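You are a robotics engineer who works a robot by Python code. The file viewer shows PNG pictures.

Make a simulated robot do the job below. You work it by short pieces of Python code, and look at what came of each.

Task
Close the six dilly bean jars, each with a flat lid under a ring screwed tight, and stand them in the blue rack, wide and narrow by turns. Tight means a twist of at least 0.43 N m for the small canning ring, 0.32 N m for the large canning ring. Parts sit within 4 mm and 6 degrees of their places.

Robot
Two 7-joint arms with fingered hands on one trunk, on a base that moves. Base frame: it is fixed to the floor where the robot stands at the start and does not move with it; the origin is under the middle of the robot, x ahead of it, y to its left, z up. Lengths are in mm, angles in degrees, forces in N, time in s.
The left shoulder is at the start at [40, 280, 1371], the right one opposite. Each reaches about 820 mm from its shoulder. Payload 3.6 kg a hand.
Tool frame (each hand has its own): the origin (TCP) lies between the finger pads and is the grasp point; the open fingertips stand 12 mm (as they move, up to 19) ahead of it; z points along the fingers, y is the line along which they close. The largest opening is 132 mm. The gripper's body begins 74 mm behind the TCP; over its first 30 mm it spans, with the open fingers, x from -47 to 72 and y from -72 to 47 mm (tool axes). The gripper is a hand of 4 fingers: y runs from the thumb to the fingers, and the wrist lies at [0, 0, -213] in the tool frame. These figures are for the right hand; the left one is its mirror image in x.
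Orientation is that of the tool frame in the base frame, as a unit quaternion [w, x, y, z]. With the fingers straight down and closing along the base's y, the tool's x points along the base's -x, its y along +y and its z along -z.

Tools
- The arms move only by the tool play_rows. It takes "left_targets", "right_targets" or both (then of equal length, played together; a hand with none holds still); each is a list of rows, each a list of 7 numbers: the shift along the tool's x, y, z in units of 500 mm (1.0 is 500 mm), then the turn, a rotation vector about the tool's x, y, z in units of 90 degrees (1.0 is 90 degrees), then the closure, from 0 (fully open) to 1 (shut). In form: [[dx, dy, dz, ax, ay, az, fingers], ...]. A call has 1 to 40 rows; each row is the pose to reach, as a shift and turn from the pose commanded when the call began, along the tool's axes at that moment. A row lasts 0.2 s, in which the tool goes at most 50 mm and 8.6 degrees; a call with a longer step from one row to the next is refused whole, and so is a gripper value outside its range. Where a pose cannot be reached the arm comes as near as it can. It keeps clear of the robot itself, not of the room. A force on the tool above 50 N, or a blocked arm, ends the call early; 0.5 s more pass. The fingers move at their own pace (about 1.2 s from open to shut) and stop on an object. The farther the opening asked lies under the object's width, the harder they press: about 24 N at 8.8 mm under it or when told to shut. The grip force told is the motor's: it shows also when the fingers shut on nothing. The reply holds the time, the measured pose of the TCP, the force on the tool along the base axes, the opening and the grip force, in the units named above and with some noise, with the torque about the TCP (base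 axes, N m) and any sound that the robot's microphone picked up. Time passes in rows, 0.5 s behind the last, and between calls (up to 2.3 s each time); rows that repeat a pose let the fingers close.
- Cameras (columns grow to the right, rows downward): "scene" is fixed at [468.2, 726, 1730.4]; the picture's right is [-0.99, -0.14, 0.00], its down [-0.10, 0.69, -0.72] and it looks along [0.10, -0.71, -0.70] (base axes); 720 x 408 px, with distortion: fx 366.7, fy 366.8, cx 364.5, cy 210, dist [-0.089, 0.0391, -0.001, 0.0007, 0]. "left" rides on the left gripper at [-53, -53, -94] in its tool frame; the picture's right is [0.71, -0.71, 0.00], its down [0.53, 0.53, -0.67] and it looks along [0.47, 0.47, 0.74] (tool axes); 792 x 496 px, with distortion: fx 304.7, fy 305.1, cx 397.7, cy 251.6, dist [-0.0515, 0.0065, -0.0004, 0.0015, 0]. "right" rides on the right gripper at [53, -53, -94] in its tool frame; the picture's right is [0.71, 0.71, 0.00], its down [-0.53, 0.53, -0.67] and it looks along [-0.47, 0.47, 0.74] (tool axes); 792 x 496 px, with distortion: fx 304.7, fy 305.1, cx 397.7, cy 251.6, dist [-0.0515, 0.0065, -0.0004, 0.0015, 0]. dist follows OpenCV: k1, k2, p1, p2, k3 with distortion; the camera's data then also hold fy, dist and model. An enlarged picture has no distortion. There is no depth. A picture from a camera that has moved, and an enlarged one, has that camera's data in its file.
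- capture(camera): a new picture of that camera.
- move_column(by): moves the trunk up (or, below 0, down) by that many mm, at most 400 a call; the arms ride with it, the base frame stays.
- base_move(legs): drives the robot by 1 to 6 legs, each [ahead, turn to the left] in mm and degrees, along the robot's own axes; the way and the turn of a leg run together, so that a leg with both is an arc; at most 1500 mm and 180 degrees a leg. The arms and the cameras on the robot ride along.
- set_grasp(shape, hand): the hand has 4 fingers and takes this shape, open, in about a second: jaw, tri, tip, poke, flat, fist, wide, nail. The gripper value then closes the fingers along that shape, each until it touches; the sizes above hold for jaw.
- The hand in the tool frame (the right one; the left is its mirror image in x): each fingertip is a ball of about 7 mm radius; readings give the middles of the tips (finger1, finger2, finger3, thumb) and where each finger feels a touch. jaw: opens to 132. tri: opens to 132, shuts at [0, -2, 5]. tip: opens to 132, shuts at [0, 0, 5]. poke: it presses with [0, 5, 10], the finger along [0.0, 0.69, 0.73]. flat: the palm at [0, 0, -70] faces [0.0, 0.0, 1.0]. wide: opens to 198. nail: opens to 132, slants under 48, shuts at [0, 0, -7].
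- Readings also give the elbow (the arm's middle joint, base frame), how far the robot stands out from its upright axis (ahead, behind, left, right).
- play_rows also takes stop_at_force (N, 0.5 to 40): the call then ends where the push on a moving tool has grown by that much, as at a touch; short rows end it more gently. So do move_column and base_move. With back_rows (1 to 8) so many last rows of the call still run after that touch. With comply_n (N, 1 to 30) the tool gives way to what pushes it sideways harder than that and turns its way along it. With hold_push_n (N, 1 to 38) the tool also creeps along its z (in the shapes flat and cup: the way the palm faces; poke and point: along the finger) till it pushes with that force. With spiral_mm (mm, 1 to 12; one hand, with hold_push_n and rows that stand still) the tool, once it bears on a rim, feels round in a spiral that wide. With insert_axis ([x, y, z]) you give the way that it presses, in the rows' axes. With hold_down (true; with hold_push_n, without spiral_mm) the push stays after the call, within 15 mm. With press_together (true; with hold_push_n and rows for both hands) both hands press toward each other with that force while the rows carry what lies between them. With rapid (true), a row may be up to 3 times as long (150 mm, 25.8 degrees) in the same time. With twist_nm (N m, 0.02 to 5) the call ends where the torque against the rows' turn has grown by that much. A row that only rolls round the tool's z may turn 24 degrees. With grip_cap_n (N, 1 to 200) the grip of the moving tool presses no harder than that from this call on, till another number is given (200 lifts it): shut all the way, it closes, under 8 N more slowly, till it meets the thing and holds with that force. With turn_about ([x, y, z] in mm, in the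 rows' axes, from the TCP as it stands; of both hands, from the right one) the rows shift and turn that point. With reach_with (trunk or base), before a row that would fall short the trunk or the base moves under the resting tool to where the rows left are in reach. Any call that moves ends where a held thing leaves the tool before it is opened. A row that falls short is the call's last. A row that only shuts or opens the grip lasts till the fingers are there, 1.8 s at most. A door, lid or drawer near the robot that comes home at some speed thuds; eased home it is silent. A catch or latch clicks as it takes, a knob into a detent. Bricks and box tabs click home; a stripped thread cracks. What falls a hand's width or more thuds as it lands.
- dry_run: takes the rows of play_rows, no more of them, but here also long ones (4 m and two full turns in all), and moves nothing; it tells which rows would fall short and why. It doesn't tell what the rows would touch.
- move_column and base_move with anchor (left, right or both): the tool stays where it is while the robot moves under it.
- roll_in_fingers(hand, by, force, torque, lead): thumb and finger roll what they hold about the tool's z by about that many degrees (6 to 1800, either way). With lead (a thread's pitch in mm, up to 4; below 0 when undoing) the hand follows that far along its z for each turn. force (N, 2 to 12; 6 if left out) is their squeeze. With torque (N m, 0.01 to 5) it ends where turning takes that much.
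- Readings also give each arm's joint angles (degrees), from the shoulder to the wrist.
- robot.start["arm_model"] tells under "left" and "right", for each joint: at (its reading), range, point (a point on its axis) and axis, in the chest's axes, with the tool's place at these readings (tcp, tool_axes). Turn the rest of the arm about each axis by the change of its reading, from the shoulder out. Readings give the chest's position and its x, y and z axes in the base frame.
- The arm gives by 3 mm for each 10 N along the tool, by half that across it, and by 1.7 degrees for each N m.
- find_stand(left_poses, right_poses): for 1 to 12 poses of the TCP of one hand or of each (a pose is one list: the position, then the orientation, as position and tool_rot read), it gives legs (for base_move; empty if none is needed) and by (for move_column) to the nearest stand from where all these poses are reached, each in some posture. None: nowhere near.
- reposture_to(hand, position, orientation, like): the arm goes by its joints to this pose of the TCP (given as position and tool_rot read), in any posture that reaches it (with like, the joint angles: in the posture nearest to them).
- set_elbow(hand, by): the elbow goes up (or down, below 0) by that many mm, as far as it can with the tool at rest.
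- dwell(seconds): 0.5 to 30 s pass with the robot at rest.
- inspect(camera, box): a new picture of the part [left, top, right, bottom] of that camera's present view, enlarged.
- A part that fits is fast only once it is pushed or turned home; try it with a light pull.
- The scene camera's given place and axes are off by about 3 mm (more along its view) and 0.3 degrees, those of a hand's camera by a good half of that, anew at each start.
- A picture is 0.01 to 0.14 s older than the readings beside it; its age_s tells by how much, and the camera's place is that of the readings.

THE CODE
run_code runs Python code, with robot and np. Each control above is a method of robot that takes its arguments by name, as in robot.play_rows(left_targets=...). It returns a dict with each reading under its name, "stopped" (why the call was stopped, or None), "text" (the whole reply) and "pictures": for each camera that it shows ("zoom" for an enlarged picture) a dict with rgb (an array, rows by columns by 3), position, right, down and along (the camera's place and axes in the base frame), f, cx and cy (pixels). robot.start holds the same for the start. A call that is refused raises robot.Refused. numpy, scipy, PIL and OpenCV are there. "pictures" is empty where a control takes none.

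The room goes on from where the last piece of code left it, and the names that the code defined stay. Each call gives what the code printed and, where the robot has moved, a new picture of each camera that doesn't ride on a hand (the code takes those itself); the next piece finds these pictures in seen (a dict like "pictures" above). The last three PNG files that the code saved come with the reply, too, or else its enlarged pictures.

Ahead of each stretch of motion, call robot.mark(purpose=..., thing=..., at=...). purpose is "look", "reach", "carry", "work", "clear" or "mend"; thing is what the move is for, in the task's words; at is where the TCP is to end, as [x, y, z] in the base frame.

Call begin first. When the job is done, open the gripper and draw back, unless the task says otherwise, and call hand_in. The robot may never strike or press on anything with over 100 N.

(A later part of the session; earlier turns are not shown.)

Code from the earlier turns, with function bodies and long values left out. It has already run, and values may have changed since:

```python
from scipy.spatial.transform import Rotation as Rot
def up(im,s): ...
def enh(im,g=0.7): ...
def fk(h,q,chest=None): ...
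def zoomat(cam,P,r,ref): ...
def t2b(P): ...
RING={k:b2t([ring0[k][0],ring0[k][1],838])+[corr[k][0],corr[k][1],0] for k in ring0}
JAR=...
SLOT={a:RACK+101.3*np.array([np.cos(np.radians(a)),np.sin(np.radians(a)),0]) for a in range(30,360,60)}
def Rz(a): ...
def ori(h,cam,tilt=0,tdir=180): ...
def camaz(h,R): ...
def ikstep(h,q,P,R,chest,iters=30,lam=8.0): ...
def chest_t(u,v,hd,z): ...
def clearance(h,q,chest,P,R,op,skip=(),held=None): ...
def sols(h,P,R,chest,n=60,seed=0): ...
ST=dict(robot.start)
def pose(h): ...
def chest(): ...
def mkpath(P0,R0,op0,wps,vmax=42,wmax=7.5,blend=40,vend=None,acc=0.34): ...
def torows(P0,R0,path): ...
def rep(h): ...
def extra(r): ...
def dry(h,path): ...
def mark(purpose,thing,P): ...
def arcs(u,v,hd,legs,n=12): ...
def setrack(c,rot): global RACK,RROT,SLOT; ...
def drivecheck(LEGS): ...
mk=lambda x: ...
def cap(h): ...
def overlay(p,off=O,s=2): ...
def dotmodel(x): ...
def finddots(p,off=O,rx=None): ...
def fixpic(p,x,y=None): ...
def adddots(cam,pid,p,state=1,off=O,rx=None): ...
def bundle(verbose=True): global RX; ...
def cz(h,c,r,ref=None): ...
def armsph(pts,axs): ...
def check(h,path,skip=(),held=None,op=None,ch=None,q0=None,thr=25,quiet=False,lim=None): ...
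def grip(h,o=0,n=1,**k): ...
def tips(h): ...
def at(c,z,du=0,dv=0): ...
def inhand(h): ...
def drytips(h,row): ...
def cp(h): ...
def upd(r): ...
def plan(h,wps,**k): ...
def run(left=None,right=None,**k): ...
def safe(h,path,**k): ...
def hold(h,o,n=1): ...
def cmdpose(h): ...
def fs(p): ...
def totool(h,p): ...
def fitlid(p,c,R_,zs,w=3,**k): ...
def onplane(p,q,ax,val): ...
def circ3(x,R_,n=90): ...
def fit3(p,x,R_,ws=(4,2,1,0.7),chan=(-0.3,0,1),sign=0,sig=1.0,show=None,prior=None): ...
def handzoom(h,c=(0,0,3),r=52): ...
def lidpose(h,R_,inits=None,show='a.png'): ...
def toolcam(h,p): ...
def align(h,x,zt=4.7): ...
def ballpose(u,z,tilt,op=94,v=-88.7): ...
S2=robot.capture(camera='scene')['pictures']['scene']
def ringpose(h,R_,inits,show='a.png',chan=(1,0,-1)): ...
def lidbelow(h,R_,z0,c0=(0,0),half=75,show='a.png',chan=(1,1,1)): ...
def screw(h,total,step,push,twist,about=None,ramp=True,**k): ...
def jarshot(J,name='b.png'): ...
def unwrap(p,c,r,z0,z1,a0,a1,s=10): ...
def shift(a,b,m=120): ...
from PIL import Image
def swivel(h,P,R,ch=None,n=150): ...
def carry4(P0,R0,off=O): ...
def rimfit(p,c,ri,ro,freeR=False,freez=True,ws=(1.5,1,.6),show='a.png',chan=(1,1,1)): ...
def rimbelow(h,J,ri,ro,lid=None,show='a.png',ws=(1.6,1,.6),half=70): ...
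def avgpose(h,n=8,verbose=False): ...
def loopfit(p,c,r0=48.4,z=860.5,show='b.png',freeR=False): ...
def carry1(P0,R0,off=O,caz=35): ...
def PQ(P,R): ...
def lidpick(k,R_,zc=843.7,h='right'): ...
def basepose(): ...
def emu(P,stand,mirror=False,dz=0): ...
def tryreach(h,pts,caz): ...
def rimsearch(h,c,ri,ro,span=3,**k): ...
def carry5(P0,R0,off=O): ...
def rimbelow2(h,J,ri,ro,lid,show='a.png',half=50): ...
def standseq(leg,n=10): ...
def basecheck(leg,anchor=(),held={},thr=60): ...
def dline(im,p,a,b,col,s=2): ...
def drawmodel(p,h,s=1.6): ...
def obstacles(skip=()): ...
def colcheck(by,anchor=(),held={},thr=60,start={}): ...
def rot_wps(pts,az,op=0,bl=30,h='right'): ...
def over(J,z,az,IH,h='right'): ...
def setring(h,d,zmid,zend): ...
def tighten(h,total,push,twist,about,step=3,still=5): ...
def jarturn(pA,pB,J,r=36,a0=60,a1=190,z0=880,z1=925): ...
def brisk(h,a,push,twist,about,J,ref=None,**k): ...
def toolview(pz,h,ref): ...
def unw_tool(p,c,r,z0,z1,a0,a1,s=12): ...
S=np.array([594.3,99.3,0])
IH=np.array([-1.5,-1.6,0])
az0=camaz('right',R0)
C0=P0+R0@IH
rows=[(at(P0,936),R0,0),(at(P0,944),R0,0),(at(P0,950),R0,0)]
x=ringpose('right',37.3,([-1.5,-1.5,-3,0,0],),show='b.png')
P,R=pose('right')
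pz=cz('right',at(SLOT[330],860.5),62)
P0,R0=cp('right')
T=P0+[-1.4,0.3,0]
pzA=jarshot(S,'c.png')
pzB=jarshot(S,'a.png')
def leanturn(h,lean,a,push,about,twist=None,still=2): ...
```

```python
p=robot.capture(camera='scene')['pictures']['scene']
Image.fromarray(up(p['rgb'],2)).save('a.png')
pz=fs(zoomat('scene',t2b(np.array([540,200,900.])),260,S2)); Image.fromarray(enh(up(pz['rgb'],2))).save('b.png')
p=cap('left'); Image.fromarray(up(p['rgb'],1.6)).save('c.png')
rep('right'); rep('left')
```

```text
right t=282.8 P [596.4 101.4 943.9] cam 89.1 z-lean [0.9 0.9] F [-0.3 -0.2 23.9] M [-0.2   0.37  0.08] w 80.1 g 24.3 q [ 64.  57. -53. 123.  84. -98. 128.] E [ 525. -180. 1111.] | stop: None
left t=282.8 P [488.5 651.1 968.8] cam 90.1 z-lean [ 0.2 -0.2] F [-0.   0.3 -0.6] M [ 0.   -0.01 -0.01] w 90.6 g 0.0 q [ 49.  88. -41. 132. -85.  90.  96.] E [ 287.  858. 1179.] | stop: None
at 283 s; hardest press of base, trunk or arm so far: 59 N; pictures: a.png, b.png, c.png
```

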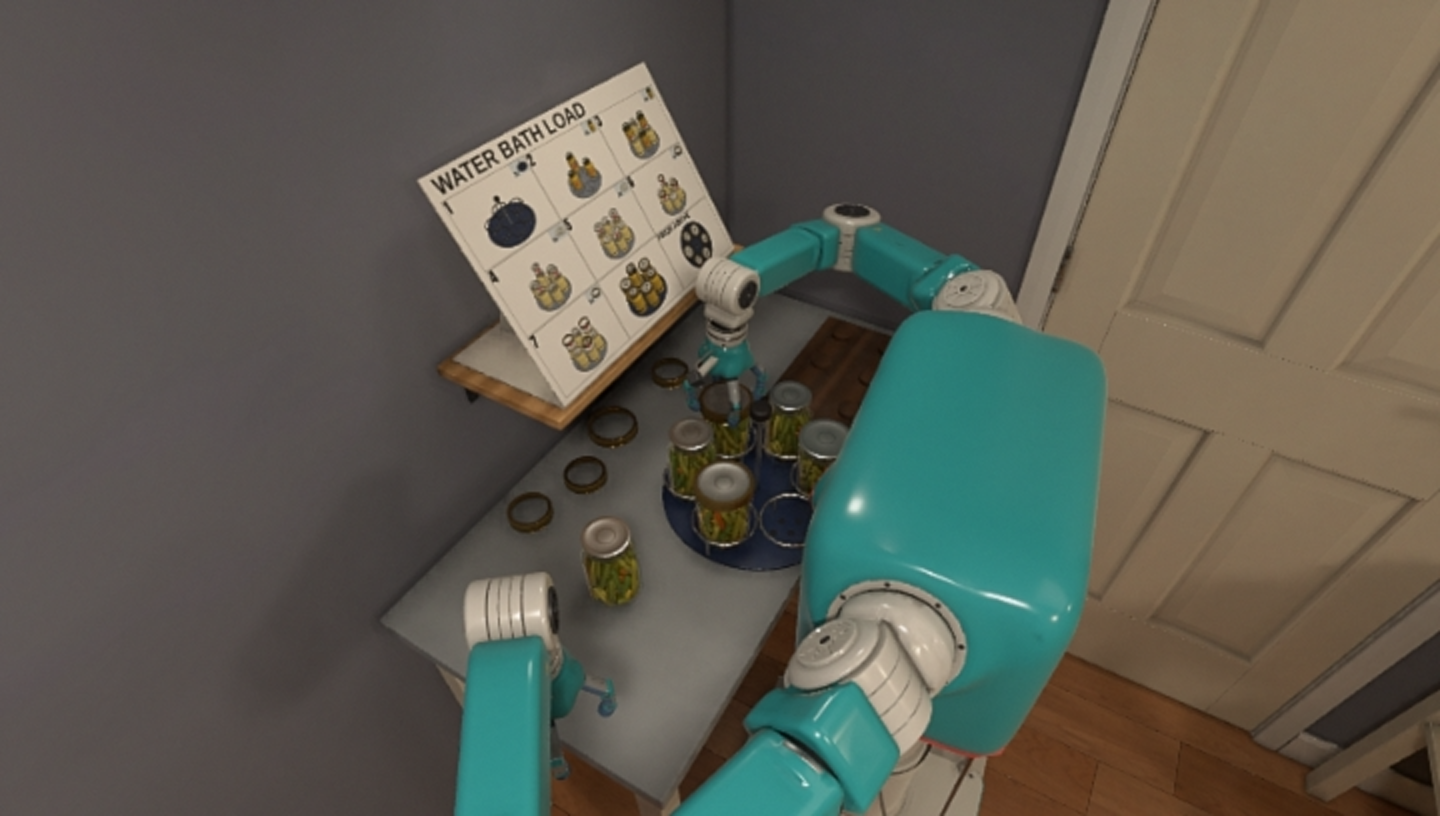

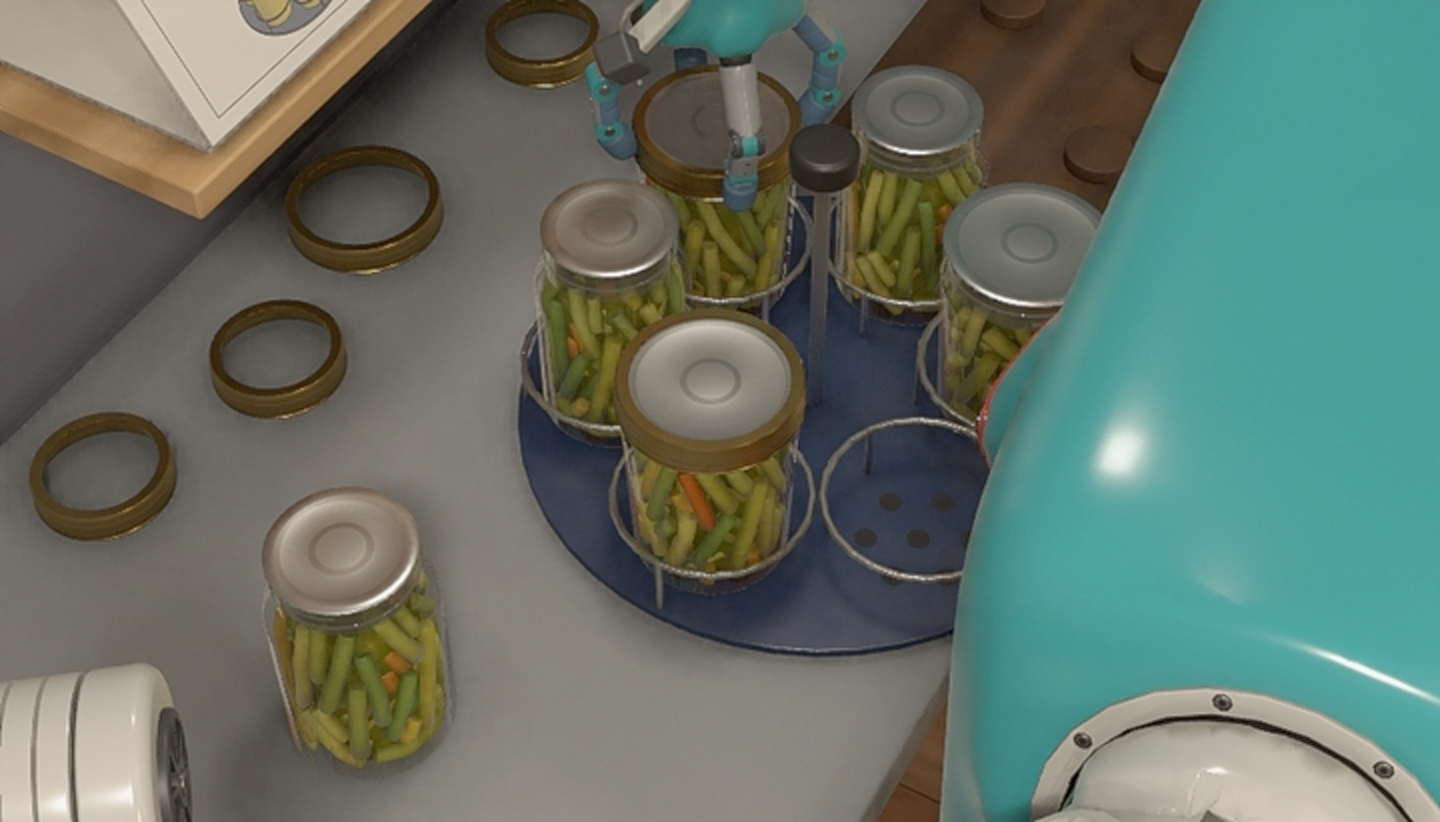

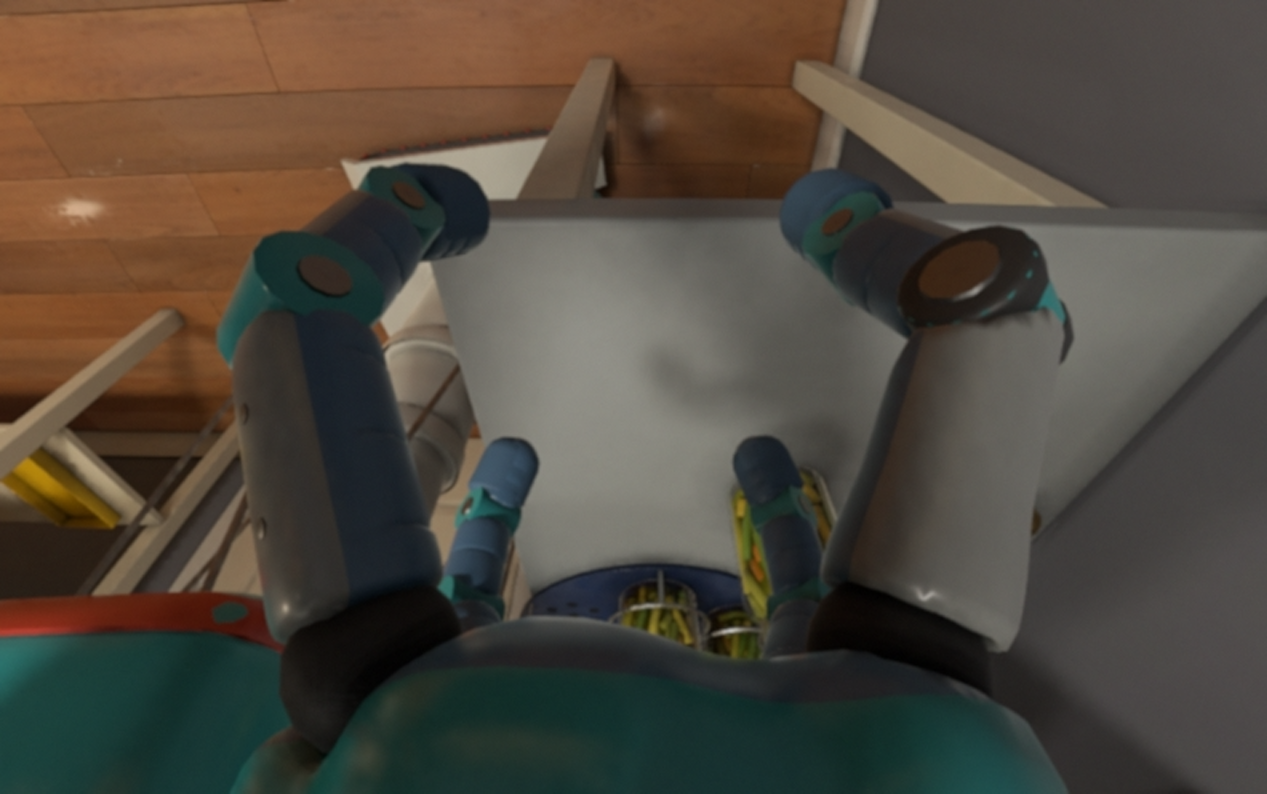

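```python
am=robot.start['arm_model']; 
print(am['right'])
print(chest())
```

```text
{'at': [107.3, 51.47, -144.46, 143.85, 48.9, -37.77, 30.43], 'range': [[-66.0, 170.0], [-23.0, 147.0], [-147.0, 147.0], [2.0, 144.0], [-164.0, 164.0], [-115.0, 115.0], [-172.0, 172.0]], 'point': [[18.8, -214.5, 1.5], [38.0, -274.9, 26.4], [111.8, -318.4, 64.1], [300.2, -412.6, 128.8], [298.3, -365.8, 44.2], [237.8, -262.4, -110.7], [237.9, -262.4, -165.7]], 'axis': [[-0.0003, -0.9553, 0.2955], [0.2981, -0.2822, -0.9119], [0.7886, -0.4655, 0.4019], [0.2644, 0.8466, 0.4619], [-0.3092, 0.5281, -0.7909], [0.8622, 0.5066, 0.0012], [0.0014, 0.0, -1.0]], 'slides': [False, False, False, False, False, False, False], 'tcp': [238.1, -262.4, -323.6], 'tool_axes': [[-1.0, -0.0002, -0.0014], [-0.0002, 1.0, 0.0], [0.0014, 0.0, -1.0]]}
(array([ 201.1,  271.2, 1150.2]), array([[ 1. , -0.1,  0. ],
       [ 0.1,  1. ,  0. ],
       [-0. , -0. ,  1. ]]))
at 283 s; hardest press of base, trunk or arm so far: 59 N; pictures: none, as the robot has not moved
```

```python
h='right'
P0,R0=cp(h); print(P0,np.degrees(R0[:2,2]),camaz(h,R0))
JAR['J6']=np.array([594.5,101.2,947.3])
Pa=np.array([596.2,101.2,942.]); Ra=ori(h,89)
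rel=[(Pa,Ra,0),(Pa,Ra,98),(Pa+[0,0,2],Ra,98)]
wps=[(at(Pa,978),ori(h,92),100,12),(np.array([612,10,985.]),ori(h,150),120,40),(np.array([650,-135,935.]),ori(h,220),132,40),(np.array([730,-150,862.]),ori(h,262),132,30),(np.array([788,-135,842.]),ori(h,270),132,0)]
pth=rel+mkpath(Pa+[0,0,2],Ra,98,wps)
print(len(pth))
q=check(h,pth,skip=('J6',),thr=45)
print(robot.dry_run(right_targets=torows(*cp(h),pth[:40]))['text'])
swivel(h,np.array([788.3,-21.5,836]),ori(h,270))
```

```text
[595.2  99.4 932. ] [1.  0.6] 88.7402362708505
30
 plan right 30 rows; q [  57.   58.  -54.   60.   79.  -84. -118.] elbow [ 507. -192. 1092.] {'shelf': (-17, 'neck', 17), 'card': (-5, 'neck', 16), 'backwall': (12, 'finger', 29), 'rightwall': (24, 'elbow', 20), 'table': (9, 'finger', 29), 'knob': (21, 'finger', 4), 'J1': (3, 'finger', 1), 'J4': (23, 'finger', 3), 'r4': (34, 'finger', 28), 'brR': (19, 'neck', 15)} BAD [('J1', 'finger', 3, 1), ('J1', 'finger', 4, 2), ('J1', 'finger', 5, 3)]
right hand would fall short: row 30 (row 30: joint 7 at its end (1 is at the shoulder); short by 0.0 mm and 5.0 degrees; another posture of the arm reaches the last pose; with reach_with the robot looks for a place from which the rows are in reach)
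right fingertips at the last pose, as now bent (base frame): [[640.0, -435.0, 837.0], [665.0, -375.0, 837.0], [726.0, -398.0, 837.0], [702.0, -462.0, 837.0]]
   [514. -92. 990.] [  47.   29.  -12.   66. -144.  107.   63.] {'shelf': (17, 'wrist'), 'card': (26, 'forearm'), 'brR': (11, 'wrist')}
   [ 520. -126. 1022.] [  51.   39.  -30.   66.   54.  -99. -109.] {'shelf': (17, 'wrist'), 'card': (20, 'forearm'), 'brR': (11, 'wrist')}
   [ 526. -143. 1054.] [  56.   45.  -45.   66.   66.  -91. -105.] {'shelf': (16, 'forearm'), 'card': (12, 'forearm'), 'brR': (11, 'forearm')}
   [ 534. -152. 1095.] [  64.   51.  -64.   67.   80.  -82. -102.] {'shelf': (3, 'forearm'), 'card': (3, 'forearm'), 'brR': (6, 'forearm')}
   [ 544. -148. 1141.] [ 75.  53. -86.  67. -84.  71.  78.] {'shelf': (-13, 'forearm'), 'card': (-7, 'forearm'), 'brR': (-1, 'forearm')}
   [ 554. -129. 1181.] [  86.   52. -108.   67.  111.  -61. -104.] {'shelf': (-27, 'forearm'), 'card': (-16, 'forearm'), 'brR': (-11, 'forearm')}
   [ 561. -106. 1207.] [  94.   49. -124.   66.  -55.   53.   71.] {'shelf': (-36, 'forearm'), 'card': (-23, 'forearm'), 'brR': (-18, 'forearm')}
   [ 568.  -74. 1229.] [ 100.   43. -141.   66.  -36.   47.   63.] {'shelf': (-36, 'forearm'), 'card': (-32, 'forearm'), 'brR': (-27, 'forearm')}
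at 283 s; hardest press of base, trunk or arm so far: 59 N; pictures: scene
```

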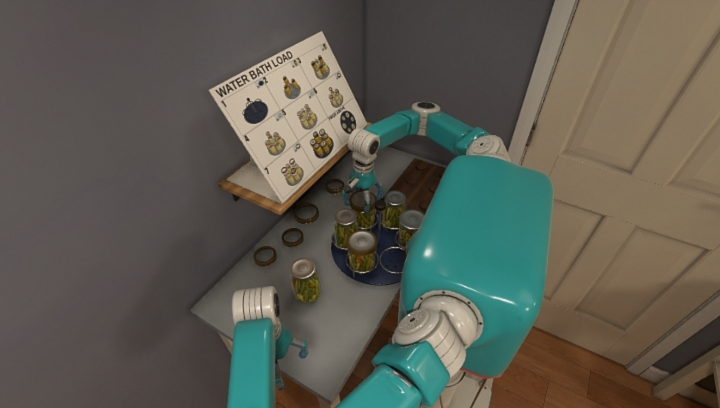

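```python
def torows(P0,R0,path):
    out=[];pv=np.zeros(3)
    for P,R,o in path:
        rv=np.degrees(Rot.from_matrix(R0.T@R).as_rotvec()); n=np.linalg.norm(rv)
        if n>1e-6:
            c=[rv*(n+k*360)/n for k in (0,-1,1)]; rv=min(c,key=lambda x:np.linalg.norm(x-pv))
        pv=rv; out.append(list(R0.T@(P-P0)/500)+list(rv/90)+[float(np.clip(1-o/132,0,1))])
    return out
rel=[(Pa,Ra,0),(Pa,Ra,96),(Pa+[0,0,2],Ra,96)]
wps=[(at(Pa,976),ori(h,92),98,12),(np.array([592,-10,978.]),ori(h,150),116,40),(np.array([625,-122,945.]),ori(h,205),132,45),(np.array([725,-130,872.]),ori(h,255),132,30),(np.array([786,-128,846.]),ori(h,269),132,0)]
pth=rel+mkpath(Pa+[0,0,2],Ra,96,wps)
print(len(pth))
q=check(h,pth,skip=('J6',),thr=45,lim={'J1':2})
print(robot.dry_run(right_targets=torows(*cp(h),pth[:40]))['text'])
qq=np.array(ST['right_joint angles'],float)
for P,R,o in pth:
    qq,e=ikstep(h,qq,P,R,chest()); print(P.round(0),round(camaz(h,R)),qq.round(0),fk(h,qq,chest())[2][3].round(0))
```

```text
30
 plan right 30 rows; q [  57.   58.  -54.   62.   79.  -84. -115.] elbow [ 506. -193. 1093.] {'shelf': (4, 'neck', 16), 'card': (17, 'neck', 15), 'backwall': (14, 'finger', 29), 'rightwall': (19, 'elbow', 18), 'table': (13, 'finger', 29), 'knob': (21, 'finger', 4), 'J1': (4, 'finger', 1), 'J4': (23, 'finger', 3), 'r4': (28, 'finger', 27), 'brR': (40, 'neck', 15)} BAD [('shelf', 'neck', 7, 15), ('shelf', 'neck', 4, 16), ('rightwall', 'elbow', 24, 16)]
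every row is in reach
right fingertips at the last pose, as now bent (base frame): [[641.0, -427.0, 841.0], [666.0, -368.0, 841.0], [727.0, -391.0, 841.0], [702.0, -455.0, 841.0]]
[596. 101. 942.] 89 [ 64.  56. -54. 121.  84. -99. 127.] [ 524. -176. 1114.]
[596. 101. 942.] 89 [ 64.  56. -54. 121.  84. -99. 127.] [ 524. -176. 1114.]
[596. 101. 944.] 89 [ 64.  56. -54. 121.  85. -99. 127.] [ 524. -176. 1115.]
[596. 101. 957.] 90 [  65.   56.  -53.  121.   87. -100.  126.] [ 525. -175. 1121.]
[596.  97. 974.] 94 [  67.   58.  -52.  122.   89. -101.  122.] [ 525. -178. 1132.]
[596.  84. 976.] 101 [  66.   60.  -51.  122.   90. -101.  114.] [ 517. -190. 1135.]
[595.  70. 977.] 108 [  65.   63.  -50.  123.   90. -100.  105.] [ 508. -201. 1137.]
[594.  56. 977.] 116 [  63.   65.  -49.  124.   91. -100.   95.] [ 498. -213. 1140.]
[594.  42. 977.] 123 [ 62.  68. -48. 125.  91. -99.  86.] [ 488. -224. 1143.]
[593.  28. 977.] 130 [ 60.  71. -47. 125.  92. -98.  77.] [ 478. -234. 1147.]
[593.  13. 977.] 138 [ 59.  73. -46. 125.  92. -98.  67.] [ 467. -244. 1151.]
[594.  -1. 976.] 145 [ 57.  76. -45. 125.  93. -97.  57.] [ 456. -253. 1154.]
[596. -15. 974.] 152 [ 56.  78. -44. 124.  93. -96.  47.] [ 445. -261. 1158.]
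[599. -30. 971.] 160 [ 54.  80. -44. 124.  93. -94.  36.] [ 435. -267. 1161.]
[602. -45. 968.] 167 [ 52.  82. -43. 122.  93. -93.  26.] [ 425. -273. 1164.]
[607. -60. 963.] 174 [ 50.  84. -43. 121.  93. -92.  15.] [ 417. -278. 1166.]
[611. -75. 959.] -178 [ 49.  85. -43. 119.  92. -90.   5.] [ 409. -282. 1169.]
[616. -89. 954.] -171 [ 47.  87. -43. 117.  92. -89.  -6.] [ 403. -285. 1171.]
[ 622. -102.  949.] -164 [ 46.  87. -43. 115.  92. -88. -16.] [ 400. -287. 1170.]
[ 630. -112.  942.] -156 [ 46.  87. -44. 113.  91. -87. -26.] [ 400. -287. 1167.]
[ 640. -119.  934.] -149 [ 45.  86. -44. 110.  90. -87. -35.] [ 404. -285. 1162.]
[ 652. -124.  925.] -142 [ 46.  84. -45. 106.  89. -87. -45.] [ 410. -281. 1154.]
[ 667. -125.  915.] -134 [ 46.  81. -46. 102.  87. -87. -54.] [ 420. -276. 1144.]
[ 681. -126.  904.] -127 [ 47.  78. -47.  98.  86. -87. -63.] [ 430. -269. 1135.]
[ 696. -128.  893.] -120 [ 48.  75. -48.  94.  84. -87. -72.] [ 440. -262. 1127.]
[ 711. -129.  882.] -112 [ 49.  73. -49.  89.  83. -86. -82.] [ 451. -253. 1118.]
[ 730. -129.  871.] -105 [ 51.  69. -51.  83.  82. -86. -92.] [ 464. -241. 1110.]
[ 756. -129.  859.] -98 [  54.   64.  -52.   74.   80.  -85. -103.] [ 483. -222. 1101.]
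[ 776. -128.  850.] -93 [  56.   60.  -53.   66.   80.  -85. -111.] [ 498. -203. 1095.]
[ 786. -128.  846.] -91 [  57.   58.  -54.   62.   79.  -84. -115.] [ 506. -193. 1093.]
at 283 s; hardest press of base, trunk or arm so far: 59 N; pictures: scene
```

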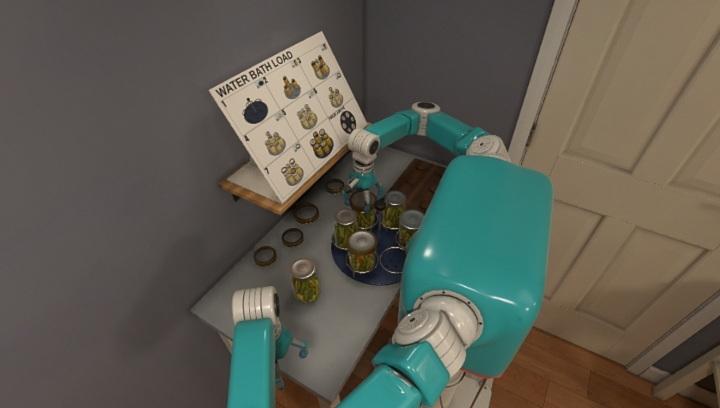

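```python
def minclear(h,pth,keys,skip=(),held=None,q0=None,ch=None):
    q=np.array(ST[h+'_joint angles'] if q0 is None else q0,float); w={k:1e9 for k in keys}; ch=ch or chest()
    for P,R,o in pth:
        q,e=ikstep(h,q,P,R,ch); c,_=clearance(h,q,ch,P,R,max(o,0),skip,held)
        for k in keys: w[k]=min(w[k],round(c[k][0]))
    return w
for A,B in (((592,-20,976),(612,-118,935)),((590,-40,972),(620,-122,925)),((590,-40,972),(615,-122,905)),((595,-50,965),(625,-120,900))):
    wps=[(at(Pa,976),ori(h,92),98,12),(np.array(A,float),ori(h,160),116,40),(np.array(B,float),ori(h,210),132,35),(np.array([725,-128,868.]),ori(h,255),132,30),(np.array([786,-128,846.]),ori(h,269),132,0)]
    pth=rel+mkpath(Pa+[0,0,2],Ra,96,wps); print(A,B,len(pth),minclear(h,pth[3:],['shelf','card','rightwall','J1','rack','J6']))
```

```text
(592, -20, 976) (612, -118, 935) 30 {'shelf': 12, 'card': 23, 'rightwall': 16, 'J1': 5, 'rack': 72, 'J6': 2}
(590, -40, 972) (620, -122, 925) 30 {'shelf': 12, 'card': 24, 'rightwall': 16, 'J1': 4, 'rack': 72, 'J6': 2}
(590, -40, 972) (615, -122, 905) 30 {'shelf': 14, 'card': 24, 'rightwall': 15, 'J1': 4, 'rack': 66, 'J6': 2}
(595, -50, 965) (625, -120, 900) 30 {'shelf': 9, 'card': 22, 'rightwall': 18, 'J1': 0, 'rack': 63, 'J6': 2}
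at 283 s; hardest press of base, trunk or arm so far: 59 N; pictures: none, as the robot has not moved
```

```python
wps=[(at(Pa,978),ori(h,92),98,10),(np.array([592,-25,978.]),ori(h,160),114,35),(np.array([614,-118,935.]),ori(h,210),132,35),(np.array([725,-128,870.]),ori(h,255),132,30),(np.array([786,-128,846.]),ori(h,269),132,0)]
pth=rel+mkpath(Pa+[0,0,2],Ra,96,wps)
safe(h,pth,skip=('J6',),thr=45,lim={'J1':2,'rightwall':15})
mark('clear','large canning ring',Pa+[0,0,2]); 
r=run(right=pth[:3])
mark('reach','small canning ring',[786,-128,846])
r=run(right=pth[3:])
pz=cz(h,RING['r4'],60); Image.fromarray(enh(up(pz['rgb'],1.5))).save('a.png')
Image.fromarray(up(cap(h)['rgb'],1.6)).save('b.png')
```

```text
plan right 30 rows; q [  57.   58.  -54.   62.   79.  -84. -115.] elbow [ 506. -193. 1093.] {'shelf': (11, 'neck', 17), 'card': (23, 'neck', 15), 'backwall': (14, 'finger', 29), 'rightwall': (16, 'elbow', 19), 'table': (13, 'finger', 29), 'knob': (21, 'finger', 4), 'J1': (4, 'finger', 1), 'J4': (23, 'finger', 3), 'r4': (27, 'finger', 27), 'brR': (44, 'palm', 11)} ok []
right t=284.4 P [597.  101.8 945.5] cam 89.0 z-lean [-0.1  0.2] F [-0.1 -0.  -0.9] M [-0.   -0.04 -0.02] w 94.7 g 0.1 q [ 64.  56. -54. 122.  85. -99. 128.] E [ 526. -175. 1115.] | stop: None
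   cmd [596.3 101.2 944. ] cam 89.0
right t=290.3 P [ 787.5 -127.9  846.9] cam -91.0 z-lean [ 0.2 -0. ] F [ 0.6 -0.4 -0.5] M [-0.01  0.01  0.02] w 130.0 g 0.0 q [  58.   59.  -55.   63.   80.  -84. -114.] E [ 509. -198. 1097.] | stop: None
   cmd [ 786.  -127.9  846. ] cam -91.0
at 290 s; hardest press of base, trunk or arm so far: 59 N; pictures: scene, a.png, b.png
```

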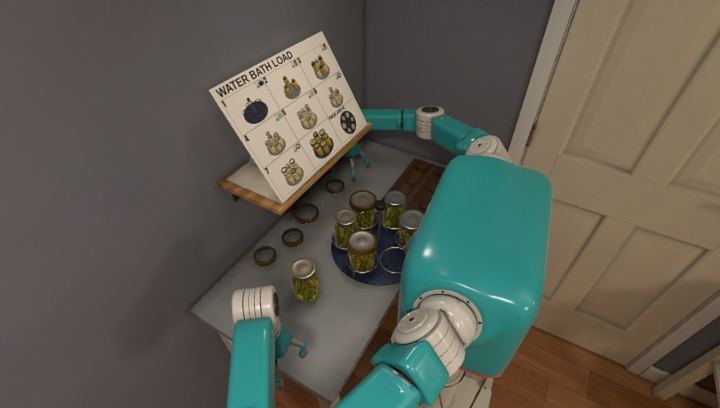

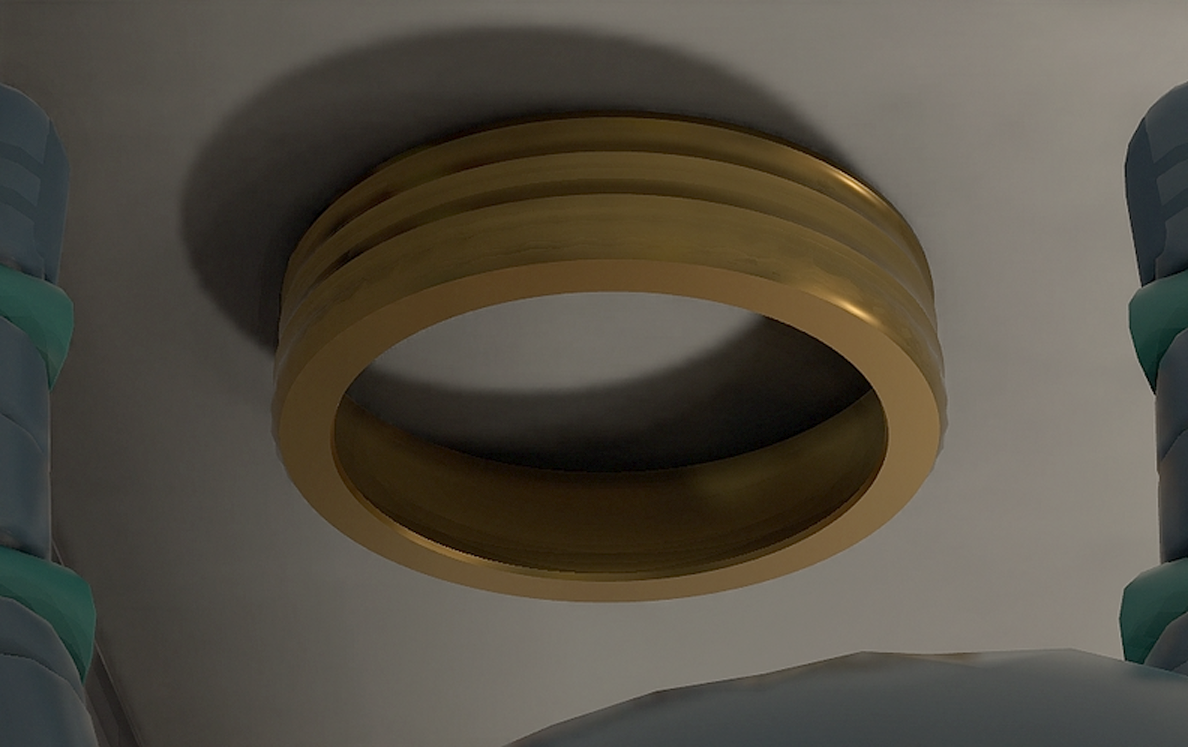

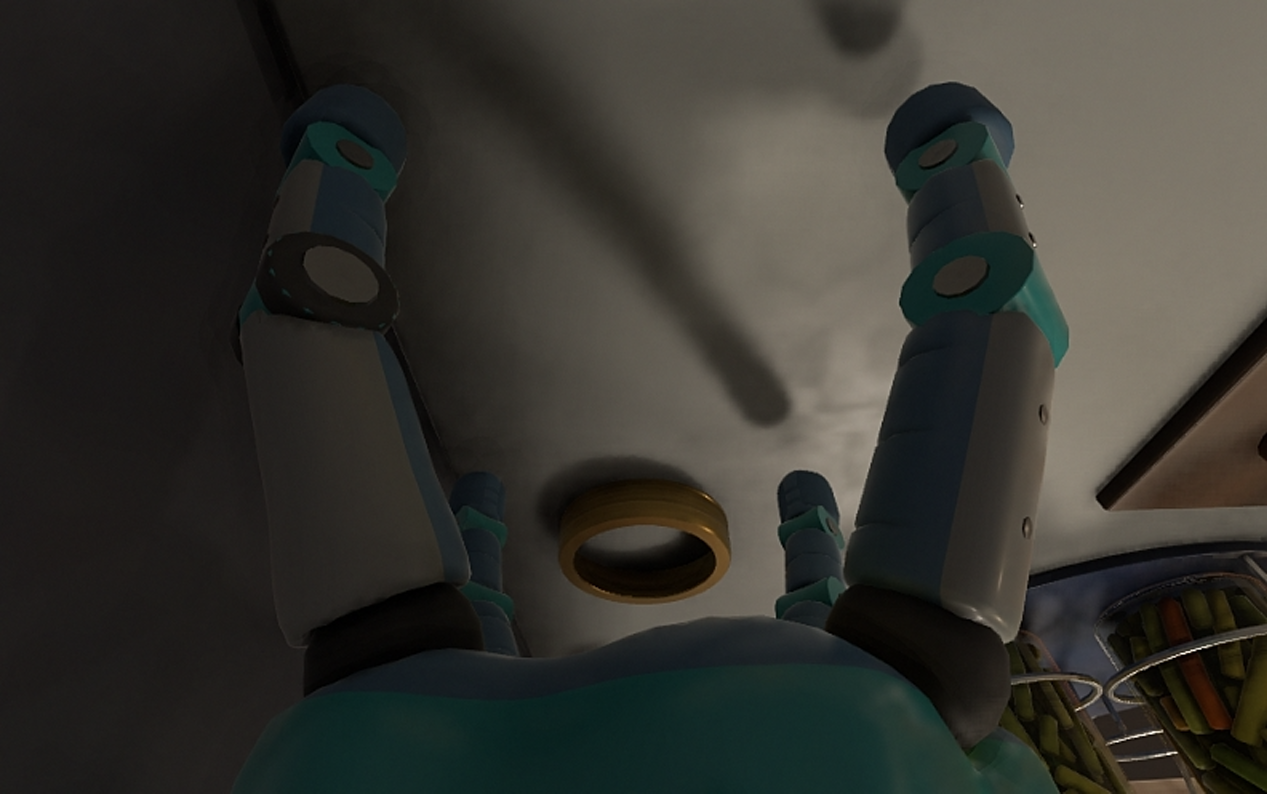

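```python
x=rimfit(pz,RING['r4'],28.8,34.5,ws=(2.5,1.5,1,.6),chan=(1,0,-1))
x=rimfit(pz,x,28.8,34.5,freeR=False,freez=True,ws=(1,.6),chan=(1,0,-1))
T=at(x,834.5)
pth=plan(h,[(np.array([T[0]-0.8,-95,838.5]),ori(h,270),132,15),(at(T,836,-0.8,-8),ori(h,270),132,4),(at(T,834.5,-0.8),ori(h,270),124,0)],vmax=30)
check(h,pth,skip=('r4',),thr=45)
swivel(h,*cp(h))
```

```text
rim [788.5 -19.5 838.5  28.8  34.5] 118
  rim [788.5 -19.5 838.5  28.8  34.5] 118
 plan right 6 rows; q [  61.   50.  -58.   68.   76.  -85. -102.] elbow [ 533. -153. 1081.] {'shelf': (9, 'forearm', 5), 'card': (6, 'forearm', 5), 'backwall': (13, 'finger', 3), 'table': (2, 'finger', 5), 'brR': (8, 'forearm', 5)} BAD [('table', 'finger', 7, 1), ('table', 'finger', 5, 2), ('table', 'finger', 4, 3)]
   [531. -11. 988.] [ 55.  10.  47.  63. 154. 109.  19.] {'shelf': (33, 'wrist'), 'card': (41, 'forearm'), 'J1': (-21, 'elbow'), 'J6': (31, 'elbow')}
   [ 501. -165. 1024.] [  46.   45.  -18.   63. -129.  101.   58.] {'shelf': (32, 'wrist')}
   [ 554.   43. 1037.] [ 69.   3.  79.  64. 124.  97.   5.] {'shelf': (17, 'forearm'), 'card': (12, 'forearm'), 'knob': (42, 'elbow'), 'J1': (18, 'elbow'), 'J6': (29, 'elbow'), 'brR': (18, 'forearm')}
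   [ 502. -180. 1046.] [  49.   51.  -30.   63.   61.  -95. -118.] {'shelf': (32, 'wrist')}
   [ 557.   49. 1049.] [ 72.   2.  84.  64. 119.  95.   3.] {'shelf': (13, 'forearm'), 'card': (6, 'forearm'), 'knob': (42, 'elbow'), 'J1': (30, 'elbow'), 'J6': (38, 'elbow'), 'brR': (11, 'forearm')}
   [ 502. -182. 1050.] [  49.   51.  -32.   63.   63.  -94. -118.] {'shelf': (32, 'wrist')}
   [ 506. -195. 1087.] [  56.   58.  -51.   63. -103.   86.   65.] {'shelf': (32, 'wrist')}
   [ 513. -198. 1124.] [  65.   62.  -71.   64.   90.  -77. -114.] {'shelf': (32, 'wrist')}
   [ 579.   54. 1147.] [ 92.   8. 127.  63.  83.  71.  -1.] {'shelf': (-36, 'forearm'), 'card': (-36, 'forearm'), 'brR': (-33, 'forearm')}
   [ 519. -193. 1151.] [ 73.  63. -87.  64. -80.  70.  66.] {'shelf': (32, 'wrist')}
   [ 580.   49. 1160.] [ 94.  10. 132.  63.  78.  68.  -1.] {'shelf': (-36, 'forearm'), 'card': (-36, 'forearm'), 'brR': (-25, 'forearm')}
   [ 522. -189. 1161.] [ 76.  63. -92.  64. -76.  68.  65.] {'shelf': (32, 'wrist')}
   [ 533. -171. 1193.] [  86.   61. -114.   63.  -61.   59.   61.] {'shelf': (32, 'wrist')}
   [ 546. -142. 1220.] [  95.   56. -135.   63.  -43.   52.   54.] {'shelf': (32, 'wrist')}
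at 290 s; hardest press of base, trunk or arm so far: 59 N; pictures: a.png
```

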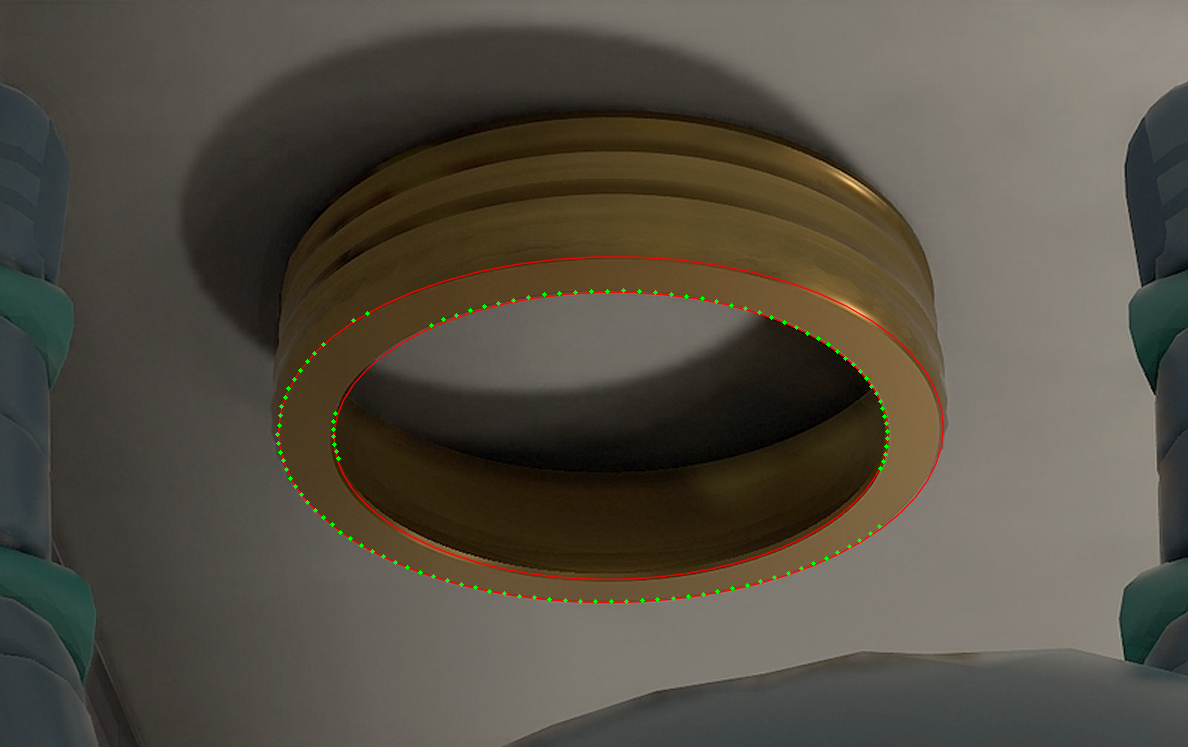

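```python
T=np.array([787.6,-20.0,834.5])
mark('reach','small canning ring',T)
r=upd(robot.set_elbow(hand='right',by=-42)); rep(h)
pth=plan(h,[(np.array([T[0],-95,838.5]),ori(h,270),132,15),(at(T,835.5,0,-10),ori(h,270),130,4),(T,ori(h,270),100,0)],vmax=26)
safe(h,pth,skip=('r4',),thr=45,lim={'table':1})
r=run(right=pth)
pz=cz(h,x[:3],55); x2=rimfit(pz,x,28.8,34.5,ws=(2.5,1.5,1,.6),chan=(1,0,-1))
print(pose(h)[0])
```

```text
right t=291.3 P [ 787.9 -127.7  846.9] cam -91.0 z-lean [0.1 0.1] F [-0.3  0.1  0.3] M [ 0.04 -0.01  0.02] w 130.0 g 0.0 q [  51.   53.  -36.   63.   67.  -93. -117.] E [ 504. -187. 1054.] | stop: None
 plan right 7 rows; q [  54.   44.  -40.   67.   63.  -94. -105.] elbow [ 524. -140. 1040.] {'shelf': (16, 'wrist', 2), 'card': (16, 'forearm', 6), 'backwall': (13, 'finger', 2), 'table': (2, 'finger', 6), 'brR': (11, 'wrist', 4)} ok []
right t=293.2 P [788.4 -21.3 834.1] cam -90.2 z-lean [-0.2  0. ] F [0.1 0.  1.2] M [ 0.03  0.   -0.02] w 103.3 g 3.7 q [  54.   44.  -40.   68.   63.  -94. -105.] E [ 524. -143. 1040.] | stop: None
   cmd [787.7 -20.1 834.9] cam -90.0
  rim [787.1 -21.1 837.8  28.8  34.5] 115
[788.4 -21.3 834.1]
at 293 s; hardest press of base, trunk or arm so far: 59 N; pictures: scene, a.png
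```

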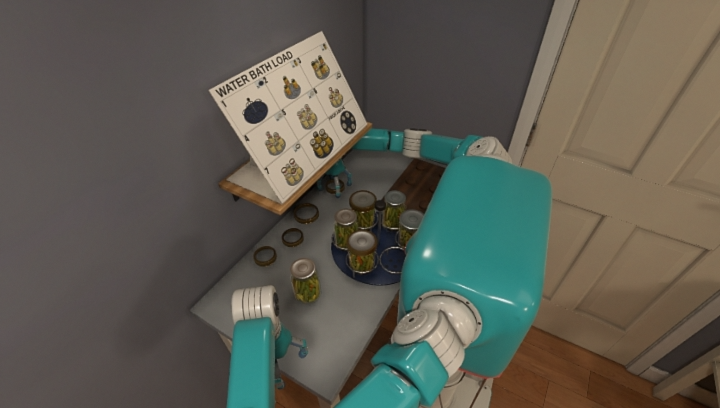

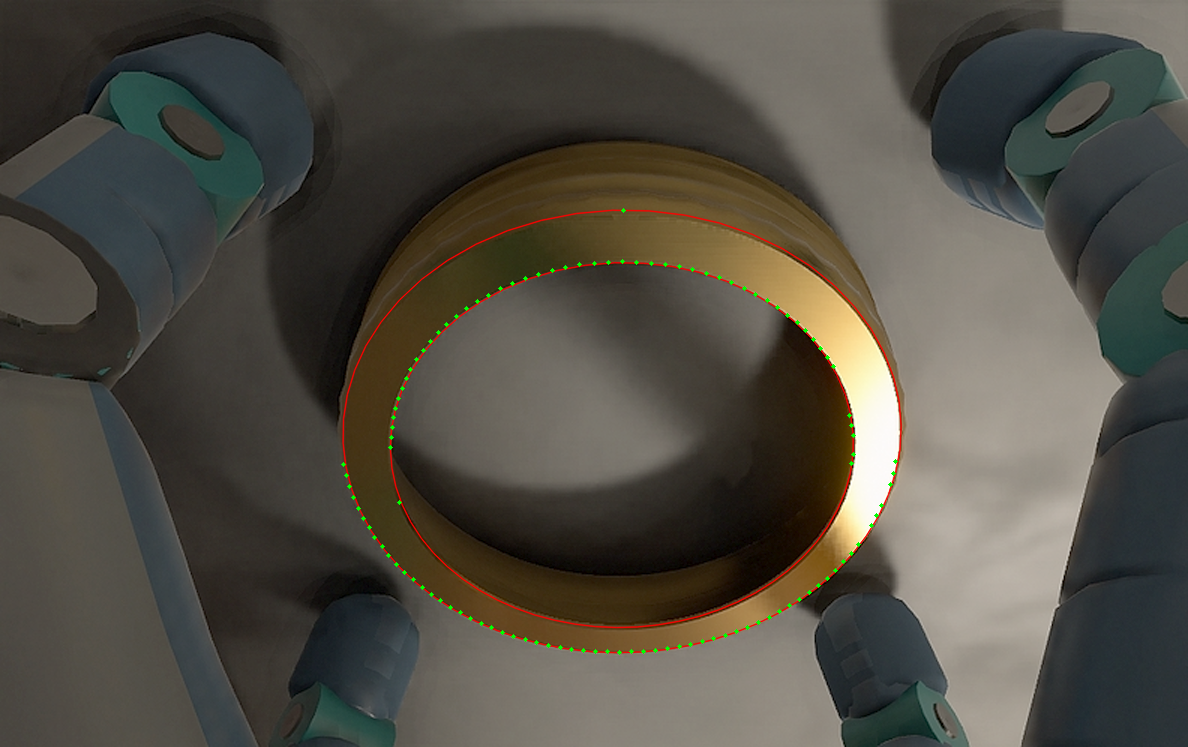

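```python
P0,R0=cp(h); T=P0+[-0.8,0,1.0]
r=run(right=[(T,R0,80),(T,R0,0),(T,R0,0)],grip_cap_n=200); tips(h)
f=ringpose(h,28.8,[np.array([0,0,-3.,0,0]),np.array([1,1,-2.,0,0]),np.array([-1,-1,-2.,0,0])])
```

```text
right t=295.2 P [786.4 -19.7 835.4] cam -90.2 z-lean [-0.2  0. ] F [ 0.1 -0.5  0.6] M [0.02 0.01 0.02] w 65.6 g 24.1 q [  54.   44.  -39.   68.   63.  -95. -105.] E [ 524. -143. 1041.] | stop: None
   cmd [786.8 -20.2 835.9] cam -90.0
  extra: {'left_mean force': [0.02, 0.0, -0.13], 'right_mean force': [-0.12, -0.02, 0.01], 'right_touch': [[36.0, 1.1, 4.7], [-0.2, 33.3, 5.0], [-35.2, 0.1, 4.8], [-0.1, -36.9, 4.4]]}
  tips [[38.9, 0.0, 4.6], [0.2, 37.2, 5.5], [-38.8, -0.7, 5.1], [-0.7, -40.8, 5.3]] centre [ 0.1 -1.8] R-7 31.9 world [787.7 -21.  835.4]
  in hand [ 0.2 -1.4 -3.4  0.1  0.1] 112 0.08
at 295 s; hardest press of base, trunk or arm so far: 59 N; pictures: scene, a.png
```

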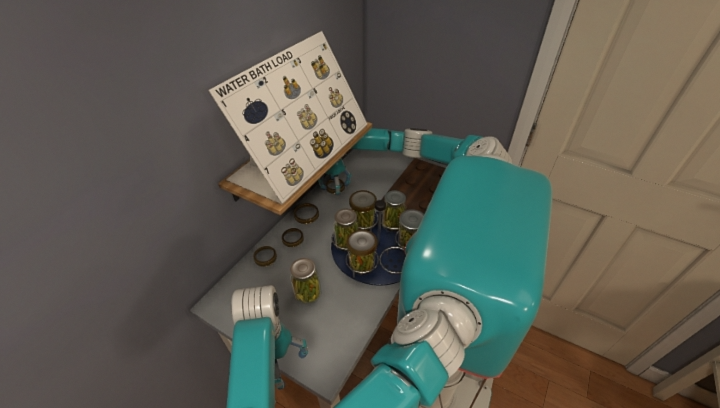

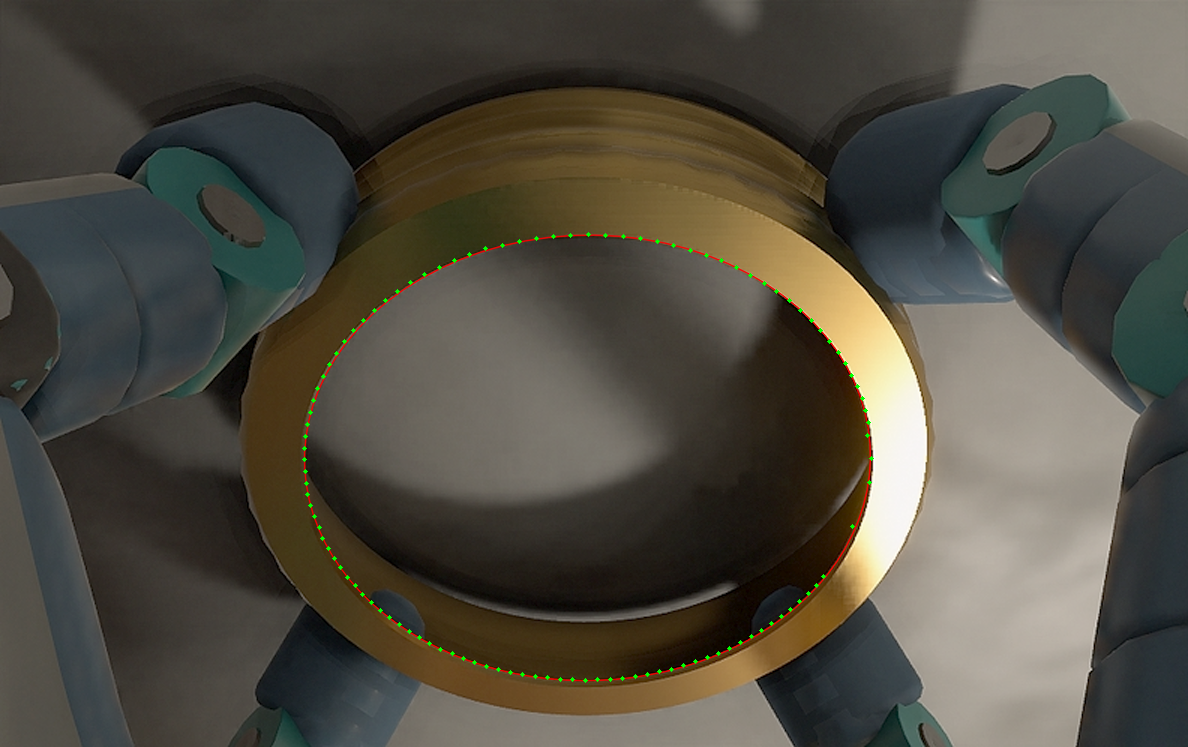

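```python
IH=np.array([0.2,-1.5,0]); RING.pop('r4',None); J=JAR['J1']; HR=(35,-3,14)
P0,R0=cp(h)
wps=[(P0+[0,-4,4.5],R0,0,3),(np.array([786,-122,842.]),ori(h,270),0,22),(np.array([722,-128,872.]),ori(h,275),0,30),(np.array([612,-116,935.]),ori(h,280),0,35),(np.array([530,-40,992.]),ori(h,310),0,35),(at(J,992)-ori(h,345)@IH,ori(h,345),0,10),over(J,973,348,IH)]
pth=plan(h,wps)
q=check(h,pth,op=66,held=HR,thr=45,lim={'table':1,'J1':0,'rightwall':15})
print(robot.dry_run(right_targets=torows(*cp(h),pth[:40]))['text'])
qq=np.array(ST['right_joint angles'],float)
for P,R,o in pth:
    qq,e=ikstep(h,qq,P,R,chest()); print(P.round(0),round(camaz(h,R)),qq.round(0),fk(h,qq,chest())[2][3].round(0))
```

```text
plan right 19 rows; q [  49.   61.  -31.  143.   93. -111. -122.] elbow [ 481. -219. 1079.] {'shelf': (12, 'wrist', 1), 'card': (15, 'forearm', 0), 'backwall': (32, 'finger', 1), 'rightwall': (14, 'elbow', 9), 'table': (6, 'held', 0), 'knob': (42, 'finger', 18), 'J1': (1, 'held', 18), 'J5': (20, 'finger', 18), 'J6': (18, 'finger', 18), 'brR': (7, 'wrist', 0)} BAD [('brR', 'wrist', 7, 0), ('rightwall', 'elbow', 15, 8), ('rightwall', 'elbow', 14, 9)]
every row is in reach
right fingertips at the last pose, as now bent (base frame): [[495.0, -179.0, 968.0], [451.0, -148.0, 968.0], [480.0, -103.0, 968.0], [527.0, -133.0, 968.0]]
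[787. -31. 840.] -90 [  54.   45.  -39.   68.   63.  -95. -106.] [ 522. -147. 1043.]
[787. -56. 841.] -90 [  53.   47.  -38.   67.   64.  -94. -109.] [ 516. -158. 1046.]
[786. -93. 842.] -90 [  51.   50.  -37.   65.   65.  -93. -114.] [ 508. -173. 1050.]
[ 770. -123.  850.] -89 [  48.   55.  -35.   70.   68.  -94. -116.] [ 490. -199. 1055.]
[ 734. -126.  867.] -86 [  43.   61.  -33.   82.   71.  -96. -113.] [ 464. -228. 1060.]
[ 699. -125.  885.] -84 [  38.   67.  -29.   93.   74.  -97. -110.] [ 439. -250. 1069.]
[ 664. -122.  905.] -82 [  34.   71.  -26.  103.   78.  -98. -106.] [ 417. -268. 1081.]
[ 630. -117.  925.] -81 [  30.   76.  -22.  112.   82.  -99. -103.] [ 396. -283. 1097.]
[ 599. -103.  944.] -75 [  28.   80.  -18.  120.   87.  -99. -103.] [ 384. -291. 1112.]
[578. -85. 958.] -68 [  28.   81.  -17.  125.   89. -101. -105.] [ 383. -292. 1118.]
[559. -67. 972.] -61 [  30.   81.  -16.  130.   92. -102. -106.] [ 387. -291. 1123.]
[542. -49. 984.] -54 [  33.   80.  -16.  134.   95. -104. -107.] [ 395. -288. 1124.]
[530. -31. 990.] -46 [  37.   78.  -18.  137.   97. -106. -108.] [ 409. -280. 1120.]
[523. -13. 992.] -39 [  41.   75.  -20.  139.   97. -108. -110.] [ 426. -270. 1113.]
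[517.   6. 992.] -32 [  44.   71.  -23.  141.   97. -109. -112.] [ 445. -256. 1106.]
[512.  24. 992.] -25 [  48.   67.  -26.  142.   97. -111. -114.] [ 463. -241. 1099.]
[508.  41. 992.] -18 [  51.   63.  -28.  142.   97. -112. -116.] [ 480. -225. 1094.]
[505.  49. 985.] -14 [  51.   61.  -30.  143.   96. -112. -119.] [ 485. -217. 1087.]
[505.  49. 973.] -12 [  49.   61.  -31.  143.   93. -111. -122.] [ 481. -219. 1079.]
at 295 s; hardest press of base, trunk or arm so far: 59 N; pictures: scene
```

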